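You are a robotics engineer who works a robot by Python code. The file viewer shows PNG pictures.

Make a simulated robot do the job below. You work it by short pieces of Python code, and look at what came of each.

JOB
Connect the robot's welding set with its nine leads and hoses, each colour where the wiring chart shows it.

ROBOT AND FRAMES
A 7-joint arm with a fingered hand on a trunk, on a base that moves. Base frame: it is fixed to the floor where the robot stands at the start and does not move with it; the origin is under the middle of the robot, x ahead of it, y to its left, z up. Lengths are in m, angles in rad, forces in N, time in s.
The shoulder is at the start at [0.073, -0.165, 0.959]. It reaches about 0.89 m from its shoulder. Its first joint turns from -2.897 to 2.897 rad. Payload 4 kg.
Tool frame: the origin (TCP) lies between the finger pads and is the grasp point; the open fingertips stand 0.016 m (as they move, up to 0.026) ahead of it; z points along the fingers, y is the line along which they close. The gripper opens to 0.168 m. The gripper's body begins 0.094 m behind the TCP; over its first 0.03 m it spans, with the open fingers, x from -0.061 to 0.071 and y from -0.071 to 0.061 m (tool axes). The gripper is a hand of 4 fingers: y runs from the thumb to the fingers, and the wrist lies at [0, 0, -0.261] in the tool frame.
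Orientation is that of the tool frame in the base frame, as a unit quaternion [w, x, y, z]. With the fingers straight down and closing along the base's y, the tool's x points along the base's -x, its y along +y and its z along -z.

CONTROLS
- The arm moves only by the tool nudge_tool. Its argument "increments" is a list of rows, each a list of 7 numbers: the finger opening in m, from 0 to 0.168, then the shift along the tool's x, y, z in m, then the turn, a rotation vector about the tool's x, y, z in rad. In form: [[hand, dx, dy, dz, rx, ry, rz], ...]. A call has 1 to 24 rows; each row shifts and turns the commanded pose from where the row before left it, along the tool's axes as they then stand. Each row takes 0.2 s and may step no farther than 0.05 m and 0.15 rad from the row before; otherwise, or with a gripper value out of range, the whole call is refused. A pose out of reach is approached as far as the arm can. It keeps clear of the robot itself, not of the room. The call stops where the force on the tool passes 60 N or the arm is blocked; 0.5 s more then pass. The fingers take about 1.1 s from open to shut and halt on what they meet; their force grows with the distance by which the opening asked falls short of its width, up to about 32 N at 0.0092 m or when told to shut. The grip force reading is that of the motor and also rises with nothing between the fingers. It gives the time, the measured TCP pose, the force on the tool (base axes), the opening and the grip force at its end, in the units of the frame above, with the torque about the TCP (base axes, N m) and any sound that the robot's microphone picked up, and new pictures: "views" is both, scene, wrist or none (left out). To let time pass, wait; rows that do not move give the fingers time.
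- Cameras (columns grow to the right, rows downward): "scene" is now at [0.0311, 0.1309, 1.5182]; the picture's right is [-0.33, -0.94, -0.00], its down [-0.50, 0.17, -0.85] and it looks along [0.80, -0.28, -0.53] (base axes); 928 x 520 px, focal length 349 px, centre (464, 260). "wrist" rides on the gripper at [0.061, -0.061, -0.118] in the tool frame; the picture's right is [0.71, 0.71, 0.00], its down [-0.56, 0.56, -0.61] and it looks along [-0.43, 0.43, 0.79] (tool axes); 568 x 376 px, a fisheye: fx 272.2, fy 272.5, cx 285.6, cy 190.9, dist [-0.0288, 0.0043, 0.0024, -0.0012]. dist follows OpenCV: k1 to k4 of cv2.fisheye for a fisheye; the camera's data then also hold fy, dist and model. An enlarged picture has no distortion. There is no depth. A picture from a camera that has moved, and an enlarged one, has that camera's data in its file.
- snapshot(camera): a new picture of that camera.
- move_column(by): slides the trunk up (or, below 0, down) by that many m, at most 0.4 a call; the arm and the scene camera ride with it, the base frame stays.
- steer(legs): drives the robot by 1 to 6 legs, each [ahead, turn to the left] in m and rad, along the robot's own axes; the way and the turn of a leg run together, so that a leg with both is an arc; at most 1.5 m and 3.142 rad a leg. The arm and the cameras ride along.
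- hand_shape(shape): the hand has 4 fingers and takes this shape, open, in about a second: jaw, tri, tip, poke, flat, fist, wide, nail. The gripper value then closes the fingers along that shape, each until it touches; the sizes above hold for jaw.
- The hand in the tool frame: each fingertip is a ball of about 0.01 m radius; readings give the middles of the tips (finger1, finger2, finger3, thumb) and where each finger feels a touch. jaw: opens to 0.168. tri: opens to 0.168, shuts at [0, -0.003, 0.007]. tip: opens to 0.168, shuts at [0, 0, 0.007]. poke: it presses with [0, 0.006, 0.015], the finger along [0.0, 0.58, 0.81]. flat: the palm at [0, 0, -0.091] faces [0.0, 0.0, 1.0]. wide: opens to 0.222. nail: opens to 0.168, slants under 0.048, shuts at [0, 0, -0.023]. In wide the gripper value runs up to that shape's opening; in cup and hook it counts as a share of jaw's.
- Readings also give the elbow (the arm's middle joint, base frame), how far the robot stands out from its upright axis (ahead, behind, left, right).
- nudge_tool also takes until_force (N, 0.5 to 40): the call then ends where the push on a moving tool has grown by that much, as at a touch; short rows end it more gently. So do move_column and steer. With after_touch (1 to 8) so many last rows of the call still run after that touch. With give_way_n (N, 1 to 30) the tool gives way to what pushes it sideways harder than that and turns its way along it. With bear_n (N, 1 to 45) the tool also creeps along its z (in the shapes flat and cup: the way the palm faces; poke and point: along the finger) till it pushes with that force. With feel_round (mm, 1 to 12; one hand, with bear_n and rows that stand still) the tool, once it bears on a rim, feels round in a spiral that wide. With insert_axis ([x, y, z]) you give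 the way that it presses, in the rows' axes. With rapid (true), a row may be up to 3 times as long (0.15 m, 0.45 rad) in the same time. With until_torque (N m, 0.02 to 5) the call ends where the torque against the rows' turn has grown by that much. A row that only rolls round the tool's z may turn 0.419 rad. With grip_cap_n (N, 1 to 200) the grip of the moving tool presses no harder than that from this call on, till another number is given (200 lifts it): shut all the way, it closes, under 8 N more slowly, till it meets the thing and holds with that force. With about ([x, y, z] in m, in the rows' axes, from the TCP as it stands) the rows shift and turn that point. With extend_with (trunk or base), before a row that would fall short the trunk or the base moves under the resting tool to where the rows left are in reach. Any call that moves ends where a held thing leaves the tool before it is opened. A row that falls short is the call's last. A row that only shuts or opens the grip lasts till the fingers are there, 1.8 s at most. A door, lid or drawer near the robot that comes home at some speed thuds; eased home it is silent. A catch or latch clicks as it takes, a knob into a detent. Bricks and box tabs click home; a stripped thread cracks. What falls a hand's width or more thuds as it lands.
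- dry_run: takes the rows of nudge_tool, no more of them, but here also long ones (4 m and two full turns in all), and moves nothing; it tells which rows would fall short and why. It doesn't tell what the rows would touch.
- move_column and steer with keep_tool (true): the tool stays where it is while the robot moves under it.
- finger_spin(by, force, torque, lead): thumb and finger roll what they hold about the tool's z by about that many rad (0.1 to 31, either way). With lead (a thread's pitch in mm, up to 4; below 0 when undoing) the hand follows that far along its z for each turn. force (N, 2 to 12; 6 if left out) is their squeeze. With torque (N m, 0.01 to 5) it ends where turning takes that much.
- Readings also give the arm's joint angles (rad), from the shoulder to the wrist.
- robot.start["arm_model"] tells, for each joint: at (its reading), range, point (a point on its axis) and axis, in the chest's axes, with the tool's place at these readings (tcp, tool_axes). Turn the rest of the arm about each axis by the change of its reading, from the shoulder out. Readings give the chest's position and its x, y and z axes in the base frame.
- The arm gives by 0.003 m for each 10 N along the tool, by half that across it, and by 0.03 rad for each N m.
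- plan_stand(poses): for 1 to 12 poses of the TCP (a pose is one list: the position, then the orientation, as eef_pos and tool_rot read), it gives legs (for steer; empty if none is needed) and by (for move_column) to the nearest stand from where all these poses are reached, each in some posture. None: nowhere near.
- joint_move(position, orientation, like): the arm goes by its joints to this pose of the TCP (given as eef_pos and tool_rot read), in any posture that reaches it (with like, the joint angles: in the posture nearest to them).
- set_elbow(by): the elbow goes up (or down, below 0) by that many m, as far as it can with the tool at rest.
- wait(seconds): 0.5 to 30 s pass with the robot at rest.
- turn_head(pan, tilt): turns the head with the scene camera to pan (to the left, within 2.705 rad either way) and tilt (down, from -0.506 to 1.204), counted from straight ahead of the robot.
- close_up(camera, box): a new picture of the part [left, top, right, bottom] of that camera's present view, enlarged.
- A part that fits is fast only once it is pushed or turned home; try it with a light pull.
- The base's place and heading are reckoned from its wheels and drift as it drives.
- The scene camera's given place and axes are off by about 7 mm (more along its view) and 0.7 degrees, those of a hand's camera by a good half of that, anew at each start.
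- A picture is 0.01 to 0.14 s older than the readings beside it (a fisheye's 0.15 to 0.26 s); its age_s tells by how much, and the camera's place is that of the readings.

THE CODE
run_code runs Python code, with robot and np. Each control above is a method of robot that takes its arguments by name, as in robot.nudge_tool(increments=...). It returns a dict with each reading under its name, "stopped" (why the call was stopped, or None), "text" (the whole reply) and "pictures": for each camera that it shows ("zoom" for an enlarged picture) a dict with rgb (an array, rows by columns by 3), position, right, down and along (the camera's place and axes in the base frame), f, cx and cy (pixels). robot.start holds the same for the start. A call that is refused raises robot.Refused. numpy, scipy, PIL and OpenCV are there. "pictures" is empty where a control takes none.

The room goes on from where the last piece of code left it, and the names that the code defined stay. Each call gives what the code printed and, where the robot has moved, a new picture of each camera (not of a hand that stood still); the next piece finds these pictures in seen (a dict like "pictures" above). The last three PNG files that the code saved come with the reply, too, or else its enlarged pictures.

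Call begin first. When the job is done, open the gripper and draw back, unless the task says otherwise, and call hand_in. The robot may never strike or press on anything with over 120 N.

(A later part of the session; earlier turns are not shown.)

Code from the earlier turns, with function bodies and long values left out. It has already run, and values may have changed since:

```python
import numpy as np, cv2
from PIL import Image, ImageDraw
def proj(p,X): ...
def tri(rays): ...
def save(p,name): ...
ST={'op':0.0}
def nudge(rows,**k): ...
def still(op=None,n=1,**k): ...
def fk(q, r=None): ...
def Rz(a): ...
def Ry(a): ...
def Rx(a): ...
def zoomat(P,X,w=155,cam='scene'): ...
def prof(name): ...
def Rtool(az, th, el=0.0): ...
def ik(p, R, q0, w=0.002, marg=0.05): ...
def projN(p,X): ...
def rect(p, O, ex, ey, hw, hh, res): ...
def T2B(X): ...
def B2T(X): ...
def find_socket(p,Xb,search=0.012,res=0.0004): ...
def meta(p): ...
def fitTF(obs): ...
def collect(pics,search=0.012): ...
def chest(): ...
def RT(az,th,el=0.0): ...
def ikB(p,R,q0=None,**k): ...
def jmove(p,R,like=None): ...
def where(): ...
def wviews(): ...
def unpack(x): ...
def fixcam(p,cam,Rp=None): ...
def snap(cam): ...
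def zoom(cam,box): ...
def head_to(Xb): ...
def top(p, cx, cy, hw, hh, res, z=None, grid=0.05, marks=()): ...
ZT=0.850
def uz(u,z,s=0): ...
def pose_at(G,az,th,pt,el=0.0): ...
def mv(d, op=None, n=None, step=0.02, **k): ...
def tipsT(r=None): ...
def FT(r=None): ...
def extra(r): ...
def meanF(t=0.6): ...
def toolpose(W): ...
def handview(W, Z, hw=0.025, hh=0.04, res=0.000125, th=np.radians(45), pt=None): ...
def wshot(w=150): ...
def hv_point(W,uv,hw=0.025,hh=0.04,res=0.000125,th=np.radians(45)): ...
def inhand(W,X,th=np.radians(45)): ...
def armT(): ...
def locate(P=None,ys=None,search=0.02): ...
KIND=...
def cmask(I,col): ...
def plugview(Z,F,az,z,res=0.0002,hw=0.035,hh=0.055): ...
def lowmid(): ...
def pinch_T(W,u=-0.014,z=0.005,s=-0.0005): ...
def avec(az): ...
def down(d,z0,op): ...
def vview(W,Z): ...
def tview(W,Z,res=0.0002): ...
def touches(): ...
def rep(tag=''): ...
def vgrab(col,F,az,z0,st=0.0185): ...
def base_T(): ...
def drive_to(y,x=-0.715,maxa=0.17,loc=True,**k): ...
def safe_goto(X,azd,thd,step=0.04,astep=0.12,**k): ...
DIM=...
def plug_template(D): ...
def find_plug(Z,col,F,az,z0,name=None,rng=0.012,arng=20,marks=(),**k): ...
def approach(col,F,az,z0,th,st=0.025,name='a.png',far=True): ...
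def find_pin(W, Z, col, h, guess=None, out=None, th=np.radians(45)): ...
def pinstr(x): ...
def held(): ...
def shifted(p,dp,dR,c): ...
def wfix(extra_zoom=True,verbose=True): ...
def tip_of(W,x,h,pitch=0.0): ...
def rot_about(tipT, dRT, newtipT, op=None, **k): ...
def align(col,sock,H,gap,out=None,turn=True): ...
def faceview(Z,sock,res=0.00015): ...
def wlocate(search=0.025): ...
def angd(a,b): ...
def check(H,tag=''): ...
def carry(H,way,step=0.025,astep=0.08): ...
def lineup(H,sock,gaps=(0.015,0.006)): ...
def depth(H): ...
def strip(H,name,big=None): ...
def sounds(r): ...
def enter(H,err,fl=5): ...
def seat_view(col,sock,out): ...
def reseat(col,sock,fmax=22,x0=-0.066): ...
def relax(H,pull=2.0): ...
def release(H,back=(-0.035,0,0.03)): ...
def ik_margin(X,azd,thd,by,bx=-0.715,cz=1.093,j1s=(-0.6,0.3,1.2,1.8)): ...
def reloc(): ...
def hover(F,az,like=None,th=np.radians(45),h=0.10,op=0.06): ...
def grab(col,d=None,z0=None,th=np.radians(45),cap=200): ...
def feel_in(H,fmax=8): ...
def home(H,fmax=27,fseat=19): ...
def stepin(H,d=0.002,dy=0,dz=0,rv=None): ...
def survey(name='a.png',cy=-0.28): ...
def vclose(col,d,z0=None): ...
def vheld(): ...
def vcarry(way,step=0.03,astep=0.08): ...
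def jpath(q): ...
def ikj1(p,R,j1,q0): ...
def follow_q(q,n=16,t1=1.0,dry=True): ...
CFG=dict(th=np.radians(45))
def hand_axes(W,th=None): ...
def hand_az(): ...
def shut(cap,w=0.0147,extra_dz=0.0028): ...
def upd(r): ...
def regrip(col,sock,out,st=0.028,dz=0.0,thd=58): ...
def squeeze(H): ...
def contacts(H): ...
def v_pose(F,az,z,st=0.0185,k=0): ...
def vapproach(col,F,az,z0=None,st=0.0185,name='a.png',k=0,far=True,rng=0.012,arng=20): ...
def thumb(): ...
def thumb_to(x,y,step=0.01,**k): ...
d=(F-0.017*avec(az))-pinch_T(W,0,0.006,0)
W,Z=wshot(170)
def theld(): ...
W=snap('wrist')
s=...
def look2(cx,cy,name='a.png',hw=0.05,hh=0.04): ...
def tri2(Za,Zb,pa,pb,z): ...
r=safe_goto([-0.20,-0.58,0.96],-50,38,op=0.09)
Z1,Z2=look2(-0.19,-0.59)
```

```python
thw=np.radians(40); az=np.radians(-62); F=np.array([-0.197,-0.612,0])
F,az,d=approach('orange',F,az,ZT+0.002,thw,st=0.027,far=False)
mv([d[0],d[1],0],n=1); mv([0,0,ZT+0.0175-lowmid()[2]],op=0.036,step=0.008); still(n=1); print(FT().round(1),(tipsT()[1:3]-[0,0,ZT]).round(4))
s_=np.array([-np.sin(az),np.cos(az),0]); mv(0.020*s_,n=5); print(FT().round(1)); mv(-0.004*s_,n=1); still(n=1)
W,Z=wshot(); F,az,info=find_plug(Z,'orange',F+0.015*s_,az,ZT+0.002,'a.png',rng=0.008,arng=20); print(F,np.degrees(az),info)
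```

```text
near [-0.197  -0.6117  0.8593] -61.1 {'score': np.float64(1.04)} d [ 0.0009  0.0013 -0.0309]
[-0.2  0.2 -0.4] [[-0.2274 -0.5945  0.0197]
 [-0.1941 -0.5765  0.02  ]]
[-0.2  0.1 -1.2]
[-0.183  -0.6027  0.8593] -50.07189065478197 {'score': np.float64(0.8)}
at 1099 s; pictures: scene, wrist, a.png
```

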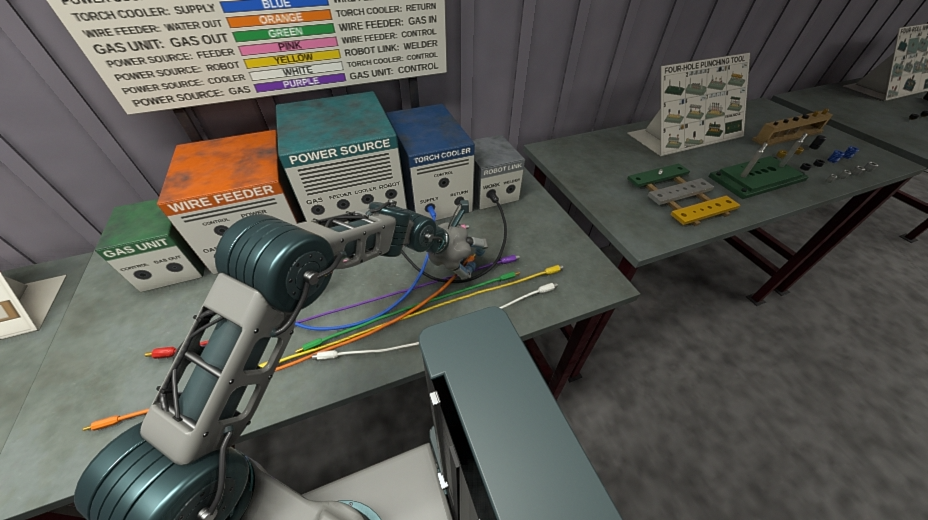

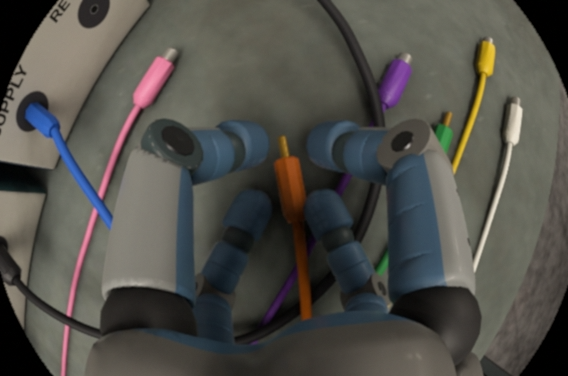

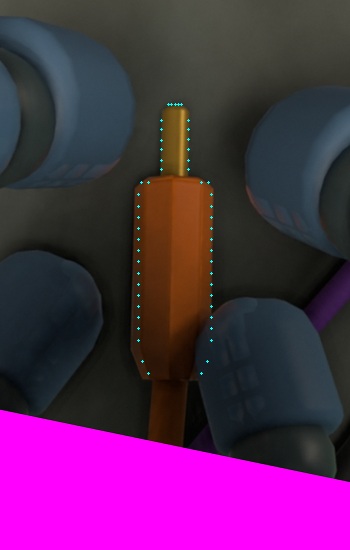

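```python
s='''
def grab2(col,d,pitch=0.0,tipz=None,z0=None,extra=0.0028):
    z0=ZT if z0 is None else z0; D=DIM[KIND[col]]; tipz=D['w']/2 if tipz is None else tipz
    thw=np.arccos(-ST['R'][2,2]); CFG['th']=thw-pitch
    if d is not None: down(d,z0,D['w']*1.42+0.0125); print('down',(tipsT()[1:3,2]-z0).round(4))
    r=shut(200,w=D['w'],extra_dz=extra); still(0.0,1); rep('shut'); lm=lowmid()
    W0,Z0=wshot(); p_,a_,s_,u_=hand_axes(W0)
    h=(z0+tipz-p_[2]-a_[2]*(0.021+D['pin']))/u_[2]; L=[]
    x,sc=find_pin(W0,Z0,col,h,guess=(0.020+D['pin'],0,0,1),out=L); print('tips h',round(lm[2]-z0,4),'h',round(h,4),pinstr(x),round(sc,2),'F',FT().round(1))
    return dict(h=h,x=x,x0=x.copy(),col=col,L=L)
def sideview(H,name='b.png'):
    W,Z=wshot(); p_,a_,s_,u_=hand_axes(W); tipB=p_+a_*H['x'][0]+s_*H['x'][1]+u_*H['h']; D=DIM[KIND[H['col']]]
    ax=a_*np.cos(H['x'][2])+s_*np.sin(H['x'][2])
    S=snap('scene'); Z2=zoomat(S,tipB-a_*0.025,50,'scene'); im=Image.fromarray(Z2['rgb']); dr=ImageDraw.Draw(im)
    for k in (0,D['pin'],D['pin']+0.0335,D['pin']+0.04):
        u,v=proj(Z2,tipB-ax*k); dr.ellipse([u-3,v-3,u+3,v+3],outline=(0,255,255))
    u,v=proj(Z2,tipB+u_*0.005); dr.ellipse([u-2,v-2,u+2,v+2],outline=(255,0,255))
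    im.save(name); return Z
'''
open('h35.py','w').write(s); exec(s)
mv(0.006*s_,n=2); mv([0,0,0.018],op=0.043,n=2)
thw=np.radians(42); F,az,d=approach('orange',F+0.002*s_,az,ZT+0.002,thw,st=0.027,far=False)
print(np.degrees(hand_az()) if 0 else '')
```

```text
near [-0.1858 -0.6054  0.8593] -54.1 {'score': np.float64(1.04)} d [-0.0023 -0.0025 -0.0296]
at 1102 s; pictures: scene, wrist, a.png
```

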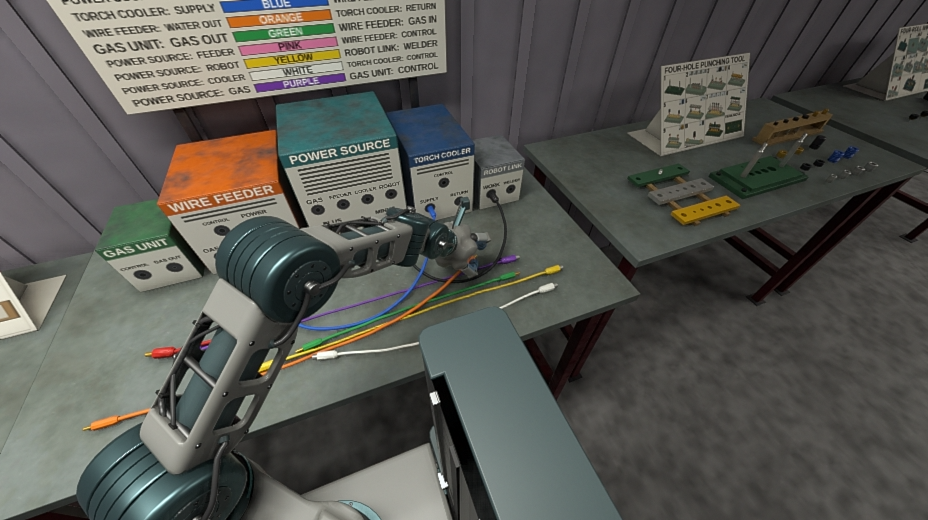

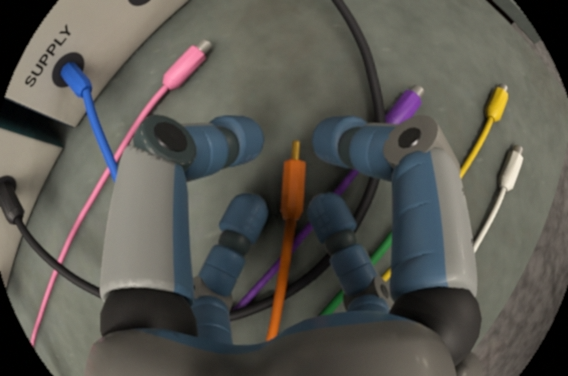

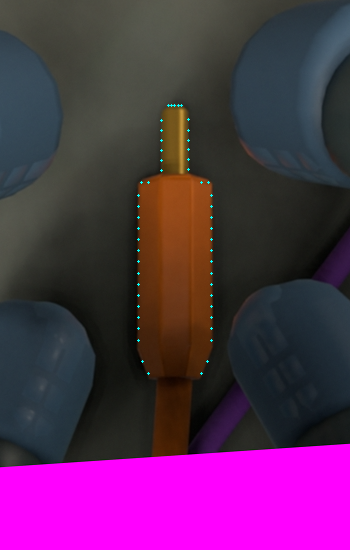

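```python
mv([d[0],d[1],0],n=1); mv([0,0,ZT+0.0175-lowmid()[2]],op=0.034,step=0.008); still(n=1)
s_=np.array([-np.sin(az),np.cos(az),0]); mv(0.013*s_,op=0.031,n=4); r=mv([0,0,-0.012],n=12,until_force=2.5); print((tipsT()[1:3]-[0,0,ZT]).round(4))
W,Z=wshot(); F2,az2,info=find_plug(Z,'orange',F+0.011*s_,az,ZT+0.002,'c.png',rng=0.006,arng=14); print(F2,np.degrees(az2),(F2-0.027*avec(az2))-pinch_T(W,-0.01385,0.005))
```

```text
[[-0.2068 -0.5851  0.0092]
 [-0.1799 -0.5624  0.0107]]
[-0.1749 -0.5965  0.8593] -47.99005125760312 [ 0.0005 -0.0014 -0.0044]
at 1108 s; pictures: scene, wrist, c.png
```

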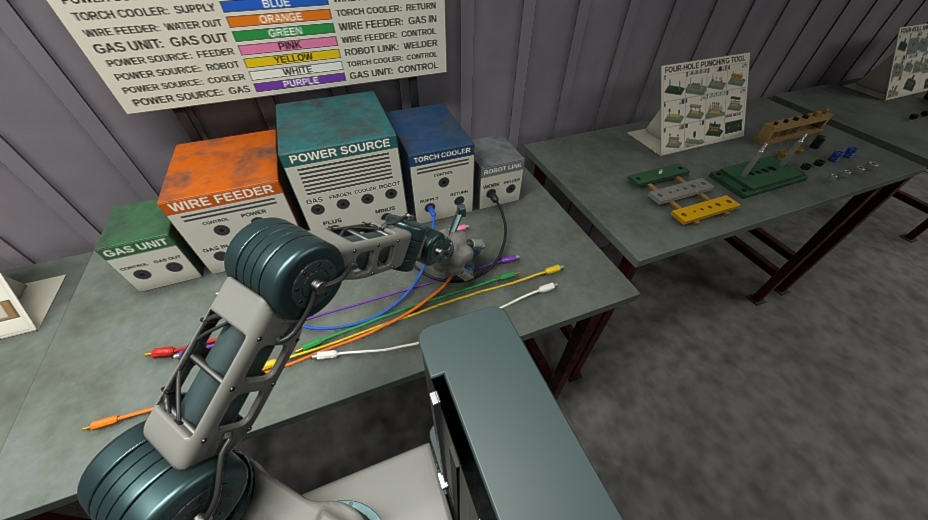

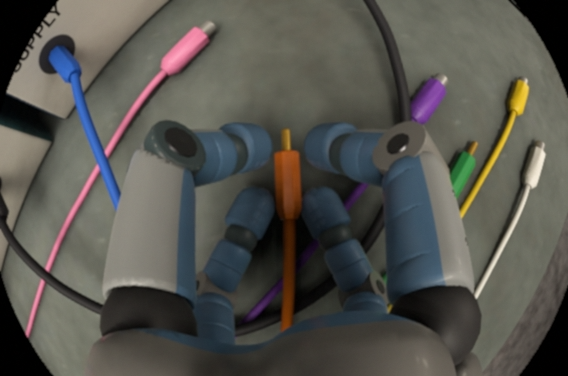

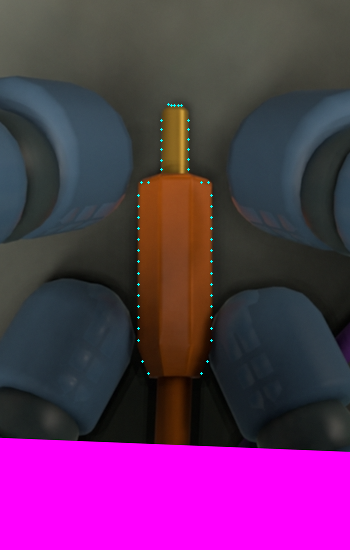

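```python
mv(0.0015*avec(az2),n=1)
H=grab2('orange',None,pitch=np.radians(-6),tipz=0.005,extra=0.002)
mv([0,0,0.025],n=2); check(H,'lift'); Z=sideview(H); strip(H,'a.png',Z)
```

```text
shut op 0.0281 gf 32.0 r/z [(3.4, -3.9), (18.4, 3.8), (18.1, 4.7), (11.8, 0.3)] usz [None, (-13.6, -7.8, 4.1), (-12.5, 7.3, 4.2), None] []
tips h 0.0122 h -0.0155 a 41.0 s 0.0 yaw 0.5 sc 0.991 0.67 F [ 0.3  0.4 -0.2]
lift op 0.0281 gf 32.0 r/z [(3.4, -3.9), (18.4, 3.8), (18.1, 4.7), (11.8, 0.3)] usz [None, (-13.4, -8.1, 4.0), (-12.9, 7.2, 4.2), None] []
      a 41.1 s -0.0 yaw 0.0 sc 0.982 0.71
at 1124 s; pictures: scene, wrist, b.png, a.png
```

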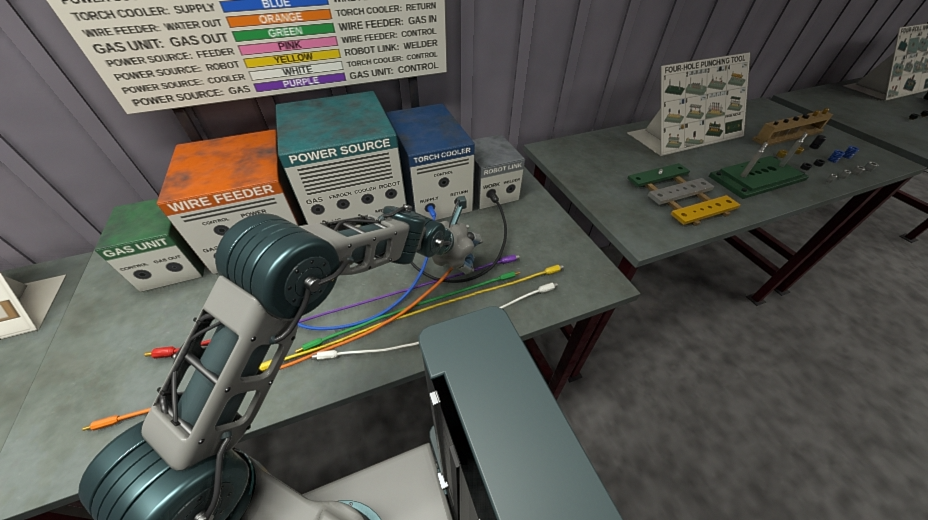

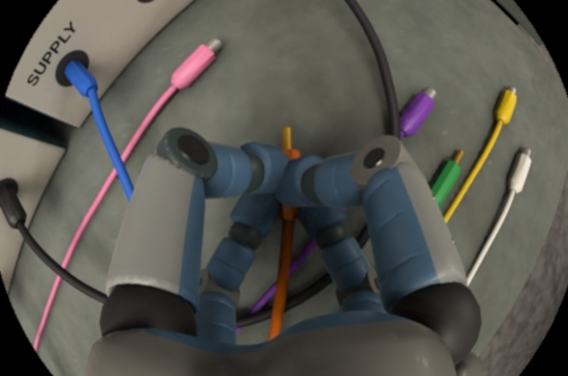

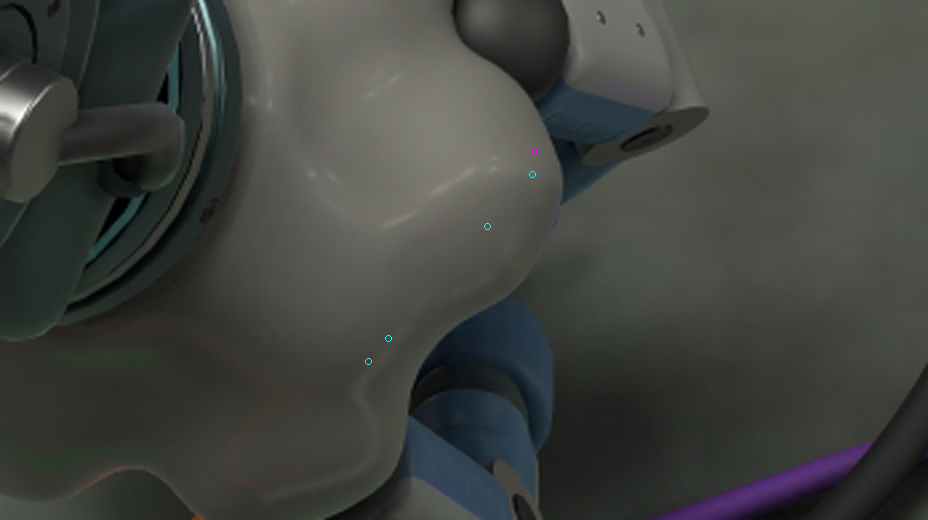

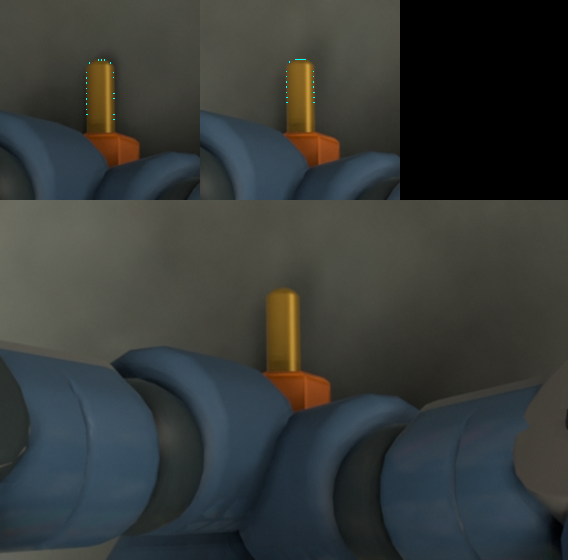

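```python
thd=np.degrees(CFG['th']); print(thd,ik_margin([-0.02,-0.637,0.918],0,thd,base_T()[0][1],bx=base_T()[0][0]))
ok=carry(H,[([-0.15,-0.62,0.935],-22,thd),([-0.09,-0.637,0.925],0,thd)])
if ok:
    err=lineup(H,'TC_RETURN',gaps=(0.016,0.008)); d0=enter(H,err,fl=2.5); rep(); contacts(H)
W,Z=wshot(120); save(Z['rgb'],'a.png')
```

```text
47.919525216631015 (array([ 1.92,  0.61,  1.09,  0.96, -0.73,  0.41,  1.93]), np.float64(0.74))
[-0.15, -0.62, 0.935] op 0.0281 gf 32.1 r/z [(3.4, -3.9), (18.4, 3.8), (18.1, 4.7), (11.8, 0.3)] usz [None, (-13.9, -8.2, 3.6), (-12.9, 6.8, 4.8), None] []
      a 41.0 s -0.2 yaw 0.0 sc 0.964 0.73
[-0.09, -0.637, 0.925] op 0.0281 gf 32.2 r/z [(3.4, -3.9), (18.4, 3.8), (18.1, 4.7), (11.8, 0.3)] usz [None, (-13.9, -7.5, 3.5), (-13.0, 8.2, 4.5), None] []
      a 41.3 s -0.2 yaw -0.0 sc 0.980 0.71
wfix ['RL_WELDER', 'TC_CONTROL', 'TC_RETURN'] dp [-1.6  1.   1.3] dr [-0.4 -0.3 -2.7] res 0.4
 pin a 41.1 s -0.4 yaw 0.5 sc 0.980 sc 0.71 tip-sock mm [-50.6   0.8   7.3] axis [1.    0.002 0.004] seen
wfix ['RL_WELDER', 'TC_CONTROL', 'TC_RETURN'] dp [-1.4  1.7  0.8] dr [ 0.9 -0.7 -1.6] res 0.35
 pin a 41.2 s -0.5 yaw -0.0 sc 0.987 sc 0.74 tip-sock mm [-16.   -0.4   0.2] axis [ 1.    -0.005  0.005] seen
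wfix ['RL_WELDER', 'TC_CONTROL', 'TC_RETURN'] dp [-2.   0.4 -0.3] dr [-1.7  1.   0.3] res 0.36
 pin a 41.0 s -0.5 yaw -0.0 sc 0.982 sc 0.72 tip-sock mm [-8.4 -0.2 -0. ] axis [ 1.    -0.006  0.004] seen
enter [ 5.4  0.4 -2. ] [-0.8 -0.1 -0.2] []
 op 0.0282 gf 32.3 r/z [(3.4, -3.9), (18.4, 3.8), (18.6, 4.8), (11.8, 0.3)] usz [None, (-13.3, -7.4, 3.7), (-12.0, 7.0, 3.7), None] []
   contact [-39.3  -6.8   2. ]
   contact [-38.4   7.6   3. ]
at 1144 s; pictures: scene, wrist, a.png
```

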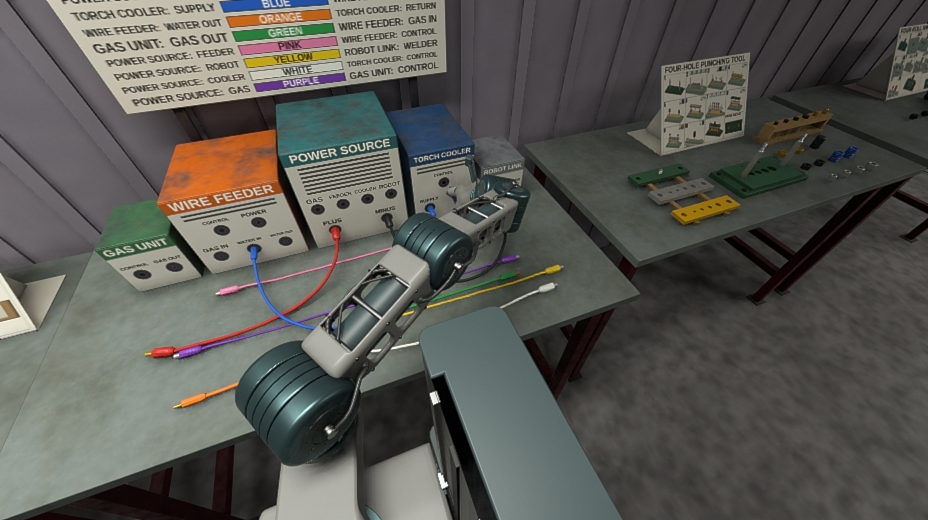

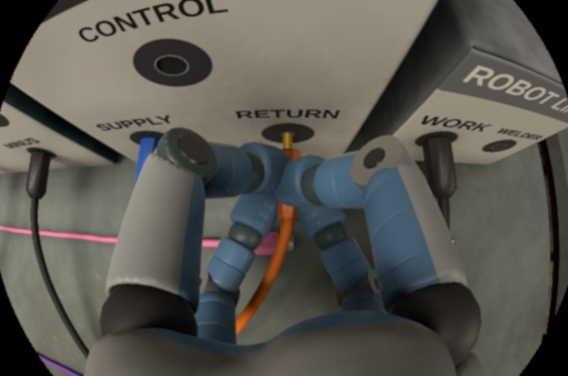

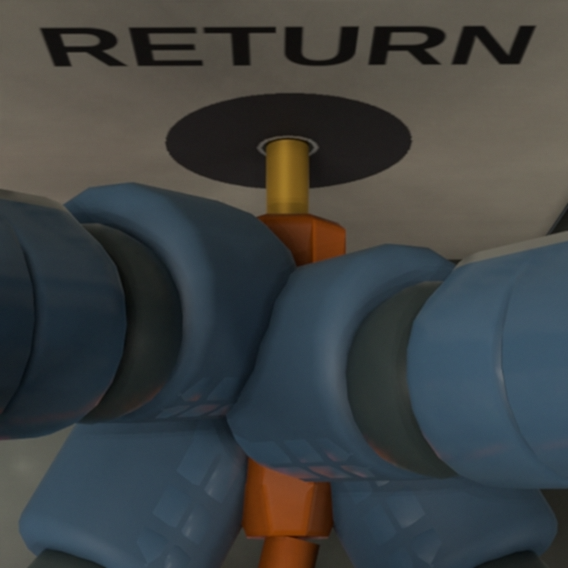

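```python
s='''
def finish(H,fmax=29,back=(-0.035,0,0.035)):
    sn=home(H,fmax=fmax,fseat=16); contacts(H)
    if sn:
        ok=relax(H); o=release(H,back=back); save(o,'a.png'); print('DONE',H['sock'],ok)
    else:
        rep(); W,Z=wshot(120); save(Z['rgb'],'a.png')
    return sn
'''
open('h36.py','w').write(s); exec(s)
finish(H)
```

```text
[ 5.9  0.1 -2.1] [-3.7  0.7  0.5] M [-0.03  0.01] [18.4, 18.6] 31.4 -xx-
   [ 9.3  0.6 -1.9] [-3.3  0.3  0. ] M [-0.05 -0.05] [18.4, 18.6] 31.8 -xx-
   [10.3 -0.5 -0.7] [-5.2  0.6  0.6] M [-0.03 -0.03] [18.4, 18.6] 32.0 -xx-
   [11.9 -1.2  0.4] [-7.9  1.4  0.4] M [-0.01 -0.  ] [18.4, 18.6] 32.2 -xx-
   [12.7 -1.  -1.9] [-12.2   2.8   0.4] M [-0.04 -0.03] [18.4, 18.6] 32.2 -xx-
   [ 1154.1 heard: snap ]
   [18.1 -0.5 -1.5] [-9.8  1.2  0.3] M [-0.02 -0.  ] [18.4, 18.6] 32.4 -xx-
   [18.1 -1.1 -0.5] [-13.9   2.    0.6] M [-0.02 -0.04] [18.4, 18.6] 31.8 -xx-
   [18.5 -1.1 -0.3] [-18.5   2.3   0.3] M [-0.04 -0.05] [18.4, 18.6] 31.7 -xx-
   contact [-26.   -9.2   2.8]
   contact [-25.2   6.4   3.7]
pull [15.9  0.9 -0.6] [ 3.7 -2.9  0.4]
release [-0.7 -1.7  1.7] [ 0.1  0.4 -0.5] [-0.2  0.1  0.2] []
DONE TC_RETURN True
at 1170 s; pictures: scene, wrist, a.png
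```

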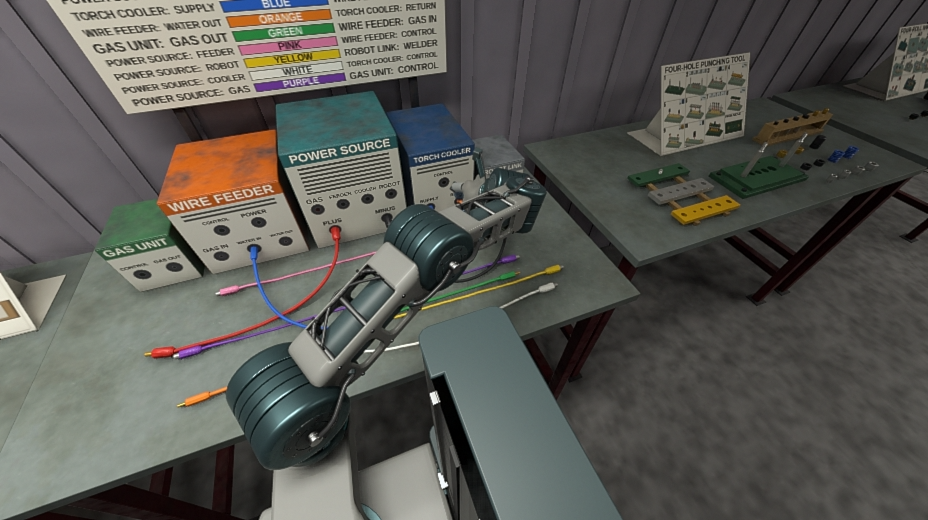

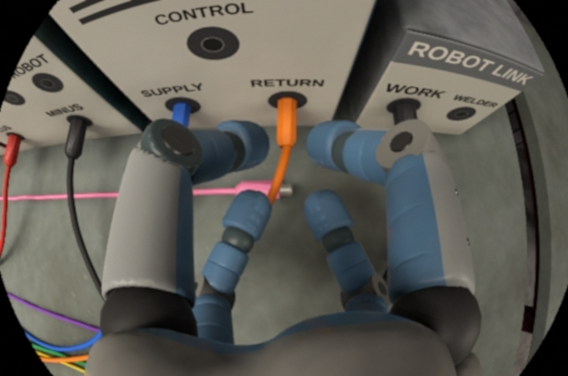

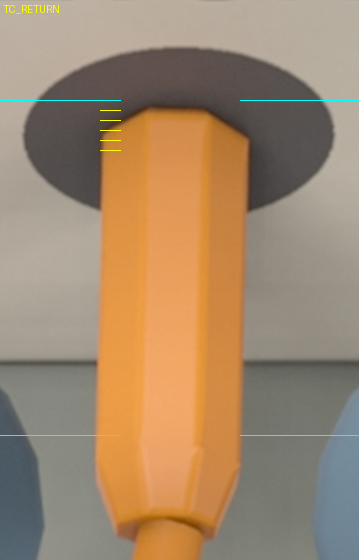

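```python
CFG['th']=th=np.radians(45)
r=safe_goto([-0.17,-0.60,1.05],0,45,op=0.05); r=safe_goto([-0.22,-0.25,1.06],30,40); r=safe_goto([-0.30,0.04,0.98],90,45,op=0.08); still(n=1); where(); print(armT())
W=snap('wrist'); Z1=zoomat(W,T2B([-0.30,0.04,0.857]),330,'wrist'); save(top(Z1,-0.29,0.03,0.16,0.12,0.0005,z=ZT+0.007,grid=0.02),'a.png')
```

```text
goto residual 0.0055 0.013 []
tcp T [-0.3031  0.0369  0.9811] zaxis [-0.012  0.707 -0.707] q [0.309, 1.763, 0.506, 1.813, -1.215, 0.853, 1.241] F [ 0.4 -1.3  1.3] op 0.0787 0.1 chestT [-0.698 -0.256  1.089]
[[-0.648 -0.038  1.01 ]
 [-0.509 -0.114  1.301]
 [-0.351 -0.2    1.184]
 [-0.301 -0.147  1.166]]
at 1176 s; pictures: scene, wrist, a.png
```

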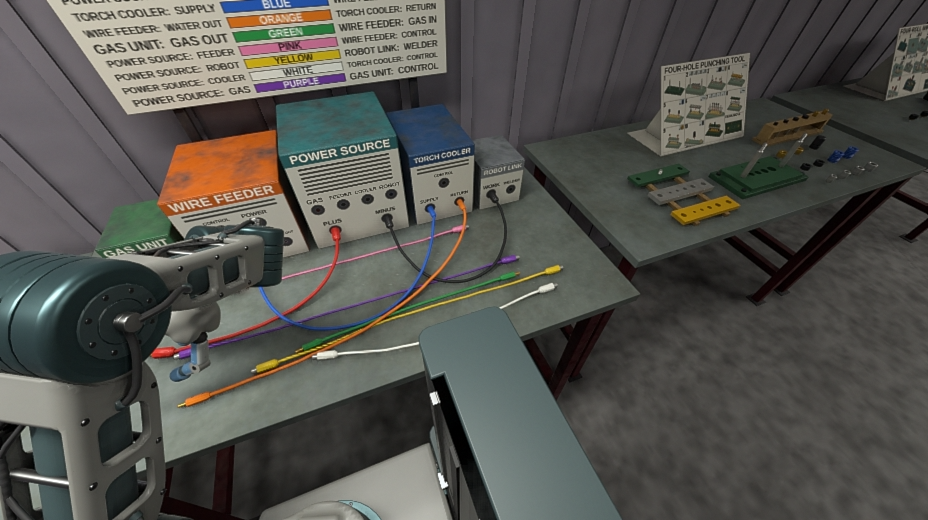

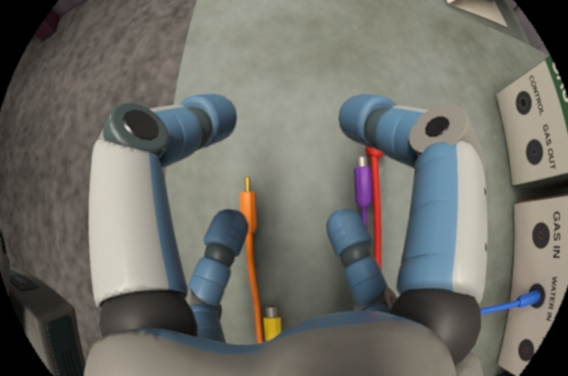

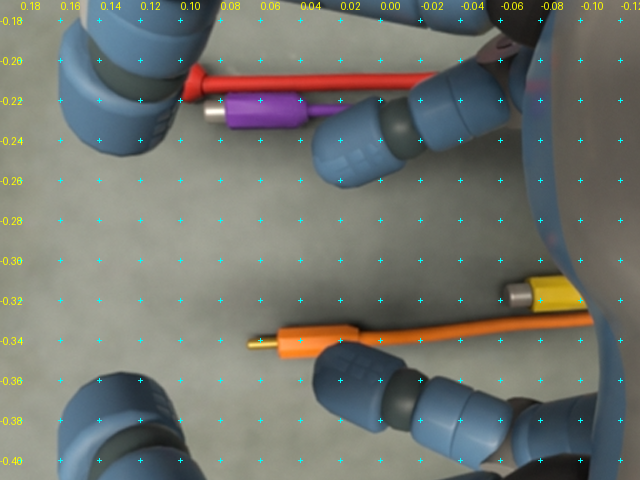

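```python
thw=np.radians(42); F,az,d=approach('orange',[-0.3415,0.051],np.radians(92),ZT,thw,st=0.026,far=True); where()
print(ik_margin([-0.09,-0.157,0.925],0,42,base_T()[0][1],bx=base_T()[0][0]))
```

```text
far [-0.3415  0.0487  0.8573] 93.1 {'score': np.float64(1.16)}
near [-0.3416  0.0498  0.8573] 93.1 {'score': np.float64(1.21)} d [-0.0016  0.0022 -0.0312]
tcp T [-0.341   0.0279  0.9016] zaxis [-0.028  0.666 -0.745] q [0.143, 1.922, 0.609, 1.92, -0.944, 0.784, 0.88] F [-0.4 -0.3  0.4] op 0.0417 0.1 chestT [-0.698 -0.256  1.089]
(array([ 0.34,  1.57,  0.56,  1.8 , -0.23,  0.07,  2.11]), np.float64(0.76))
at 1179 s; pictures: scene, wrist, a.png
```

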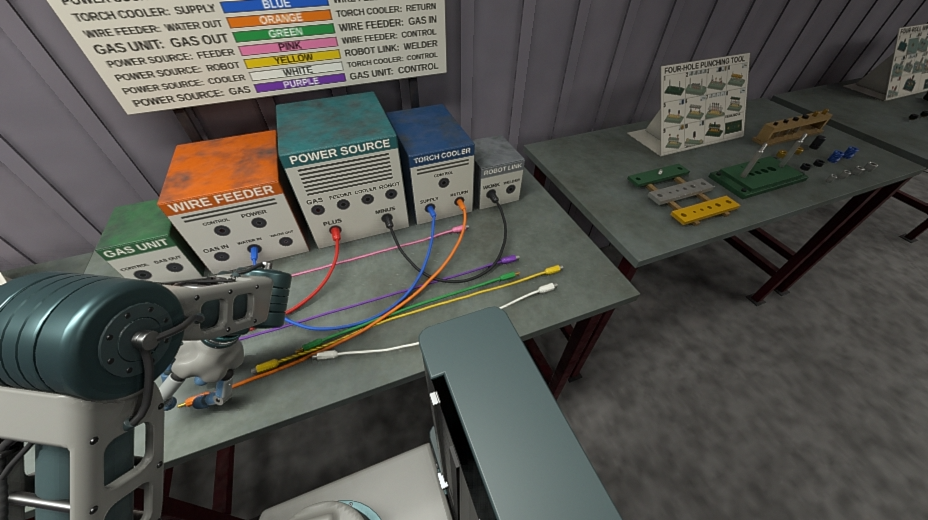

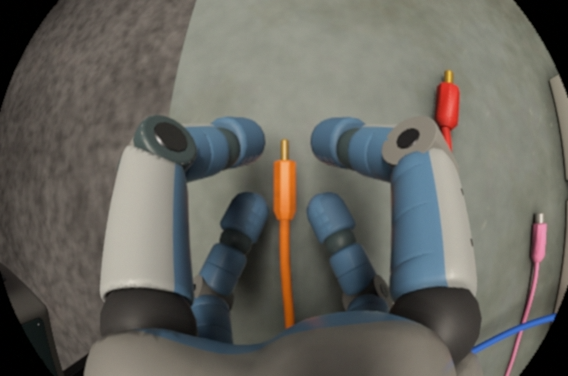

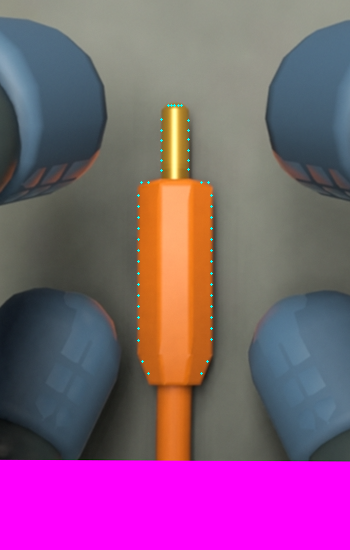

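```python
H=grab2('orange',d,tipz=0.007)
mv([0,0,0.025],n=2); check(H,'lift'); Z=sideview(H); strip(H,'a.png',Z)
```

```text
down [0.013  0.0126]
shut op 0.0247 gf 32.4 r/z [(0.9, -2.7), (16.7, 4.6), (14.9, 3.8), (12.6, 1.8)] usz [None, (-14.4, -7.2, 10.2), (-13.0, 7.5, 10.9), None] []
tips h 0.0148 h -0.0199 a 38.0 s -1.1 yaw -0.5 sc 0.972 0.81 F [-0.7 -0.2  8.1]
lift op 0.0245 gf 32.0 r/z [(0.9, -2.7), (14.2, 4.2), (14.5, 3.4), (12.6, 1.8)] usz [None, (-13.9, -7.6, 11.5), (-13.0, 5.9, 13.7), None] []
      a 39.4 s -1.7 yaw -1.4 sc 0.990 0.83
at 1199 s; pictures: scene, wrist, b.png, a.png
```

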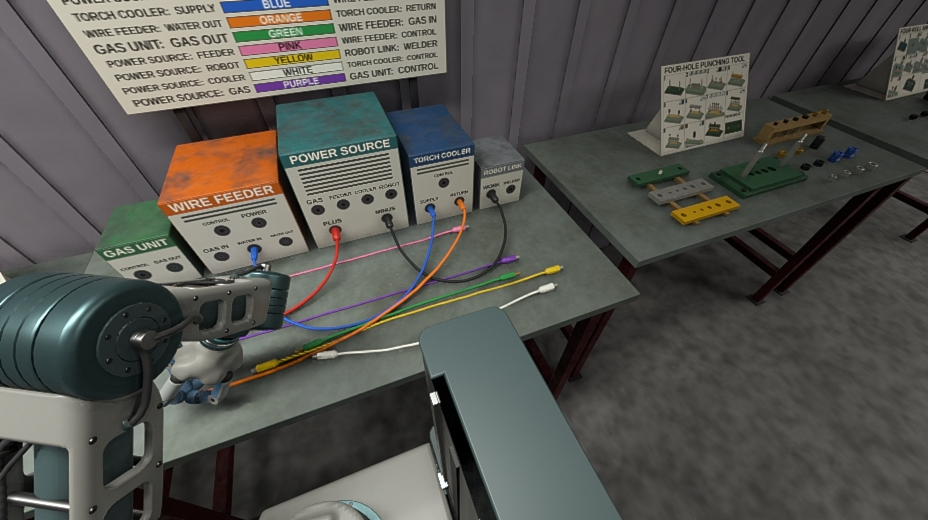

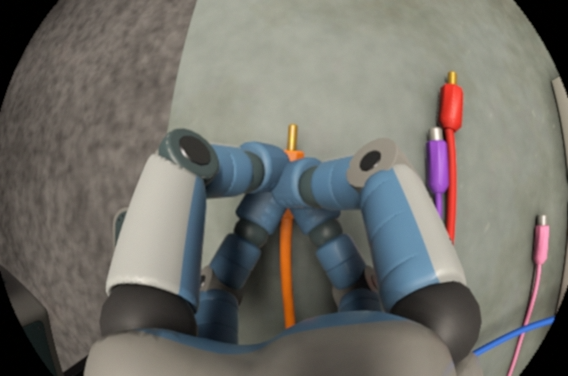

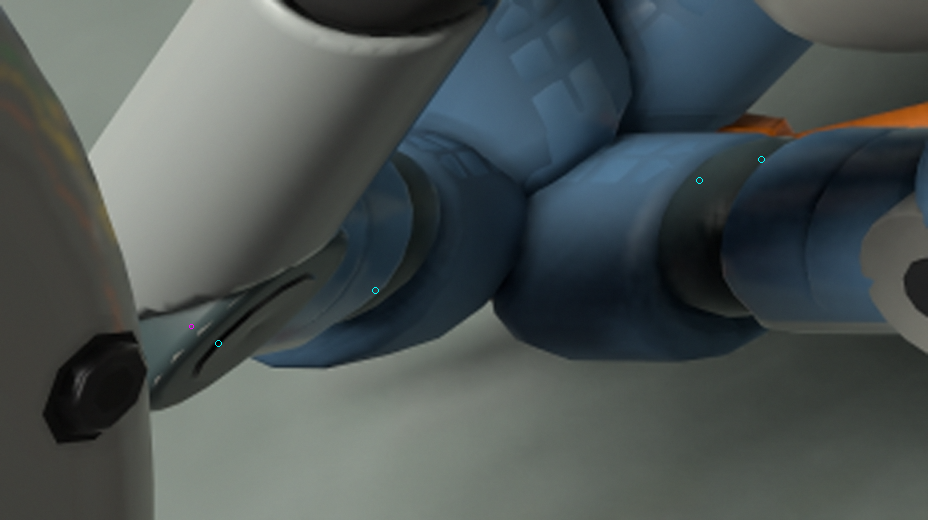

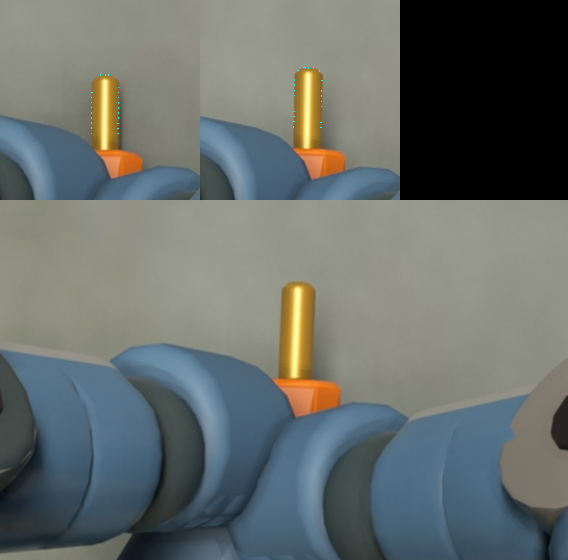

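```python
for X,a_ in [([-0.25,0.025,0.905],65),([-0.140,0.005,0.895],35)]:
    r=safe_goto(X,a_,42,step=0.02,astep=0.1); rep(str(X))
    if r is None or not held(): break
if held():
    mv([0,0,ZT+0.021-lowmid()[2]],n=2); r=mv([0,0,-0.006],n=4,until_force=2); rep('down')
still(0.036,2); mv([0,0,0.06],op=0.07,n=3); still(n=1)
W=snap('wrist'); Z1=zoomat(W,T2B([-0.16,0.0,0.857]),250,'wrist'); save(top(Z1,-0.16,0.0,0.10,0.08,0.0003,z=ZT+0.007,grid=0.02),'a.png')
```

```text
[-0.25, 0.025, 0.905] op 0.0243 gf 31.9 r/z [(0.9, -2.7), (12.4, 2.9), (12.6, 3.1), (12.6, 1.8)] usz [None, (-10.0, -6.6, 8.8), (-10.7, 6.6, 10.2), None] []
[-0.14, 0.005, 0.895] op 0.0243 gf 32.0 r/z [(0.9, -2.7), (12.4, 2.9), (12.6, 3.1), (12.6, 1.8)] usz [None, (-10.5, -7.1, 9.3), (-10.5, 6.2, 11.5), None] []
down op 0.0243 gf 31.6 r/z [(2.6, -4.4), (12.2, 2.1), (10.0, 2.1), (12.6, 1.8)] usz [] ["stopped in row 3: the force on the tool changed by as much as was asked; the commanded pose now lies on the row's line, as far along as the tool got"]
at 1210 s; pictures: scene, wrist, a.png
```

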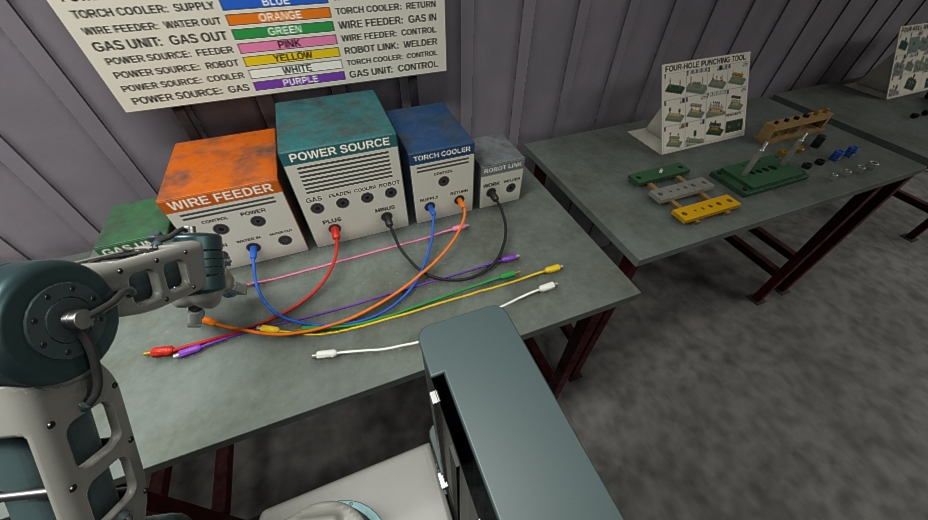

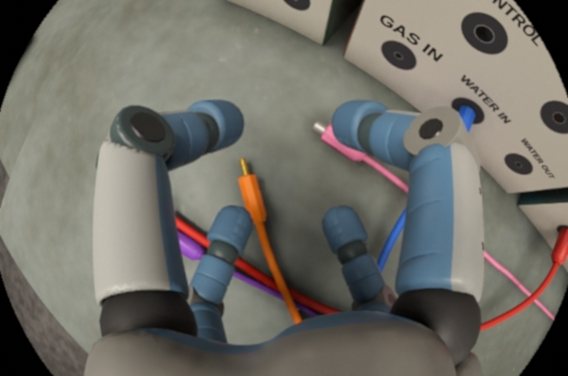

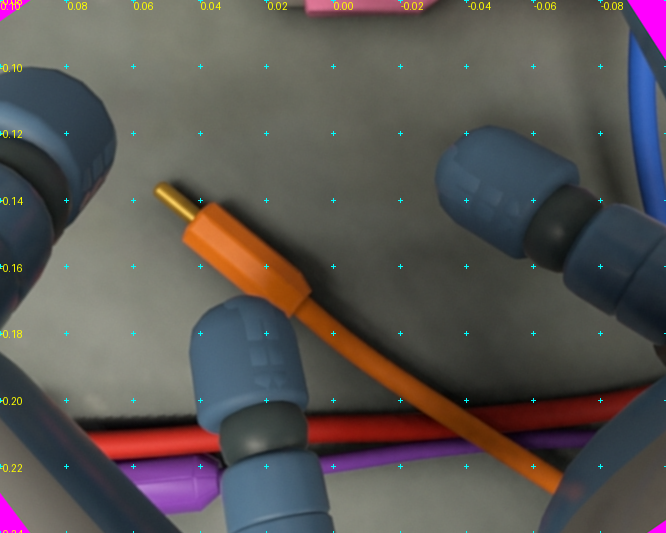

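```python
r=safe_goto([-0.14,0.03,0.98],45,20,op=0.10); still(n=1)
Z1,Z2=look2(-0.165,0.02); P=snap('scene'); Zs=zoomat(P,T2B([-0.25,-0.15,0.85]),300,'scene'); save(top(Zs,-0.24,-0.15,0.3,0.15,0.0006),'b.png'); print(B2T(Z1['position']),B2T(Z2['position']))
```

```text
[-0.1108  0.0624  1.1144] [-0.7684 -0.3487  1.5324]
at 1212 s; pictures: scene, wrist, a.png, b.png
```

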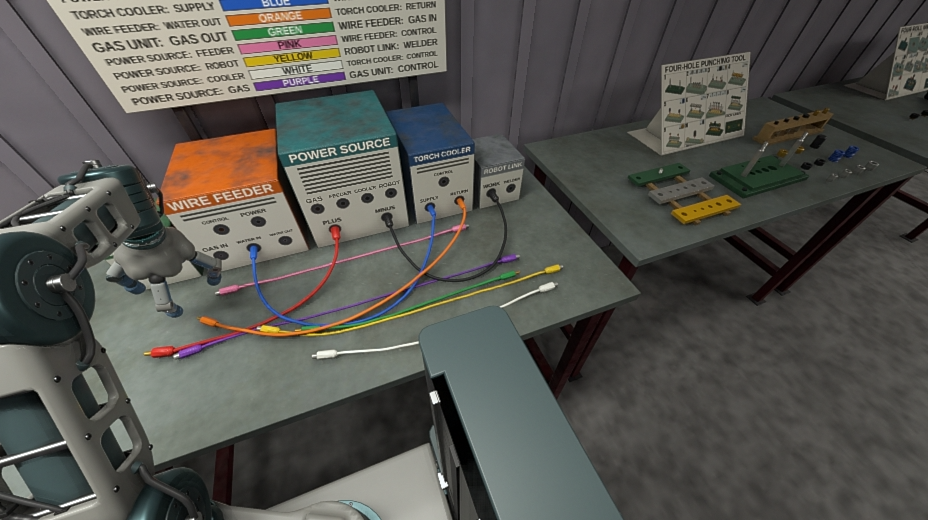

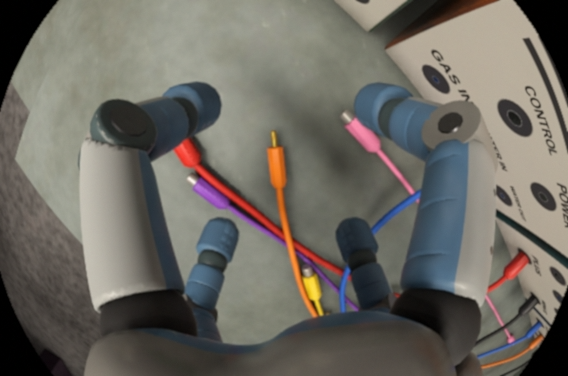

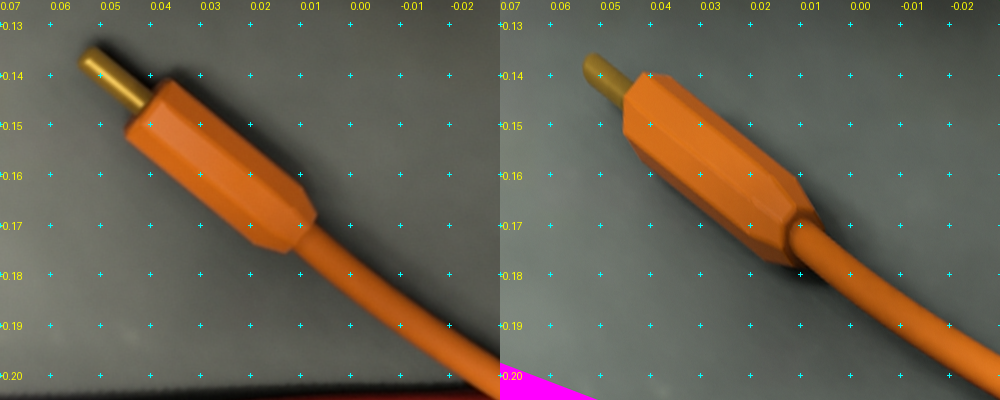

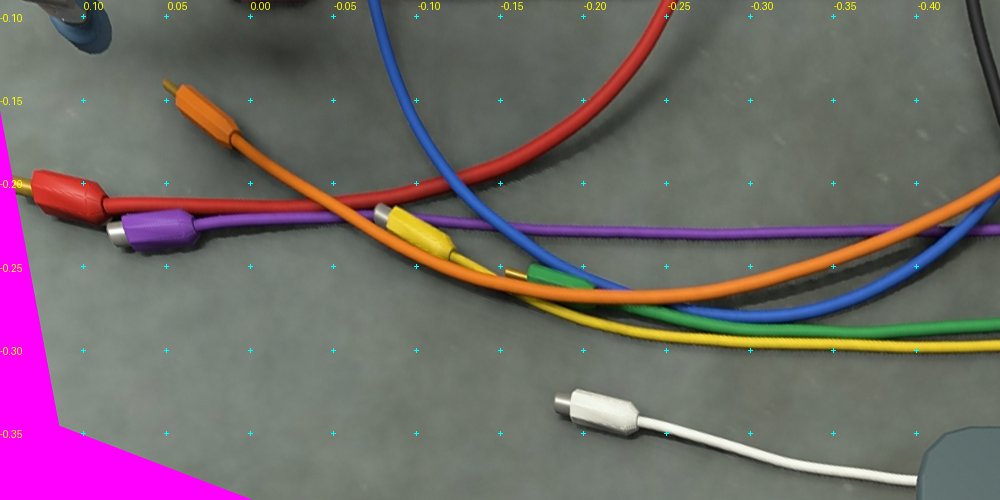

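```python
thw=np.radians(33); F,az,d=approach('orange',[-0.146,0.041],np.radians(50),ZT,thw,st=0.026,far=False)
H=grab2('orange',d,tipz=0.007,extra=0.002)
mv([0,0,0.02],n=2); check(H,'lift'); W,Z=wshot(); strip(H,'a.png',Z)
```

```text
near [-0.1465  0.0396  0.8573] 51.0 {'score': np.float64(0.97)} d [-0.0026  0.0014 -0.0301]
down [0.0126 0.013 ]
shut op 0.0266 gf 32.0 r/z [(2.7, -4.0), (15.6, 4.1), (15.9, 2.9), (11.4, 0.8)] usz [None, (-12.9, -5.6, 7.7), (-12.4, 6.5, 6.2), None] []
tips h 0.0156 h -0.0184 a 37.2 s -0.3 yaw 0.5 sc 0.996 0.82 F [-0.1 -1.1  2.4]
lift op 0.0265 gf 32.4 r/z [(2.7, -4.0), (15.6, 4.1), (15.9, 2.9), (11.4, 0.8)] usz [None, (-12.3, -6.2, 6.9), (-13.1, 5.3, 6.4), None] []
      a 37.3 s -0.0 yaw 0.8 sc 0.976 0.82
at 1238 s; pictures: scene, wrist, a.png
```

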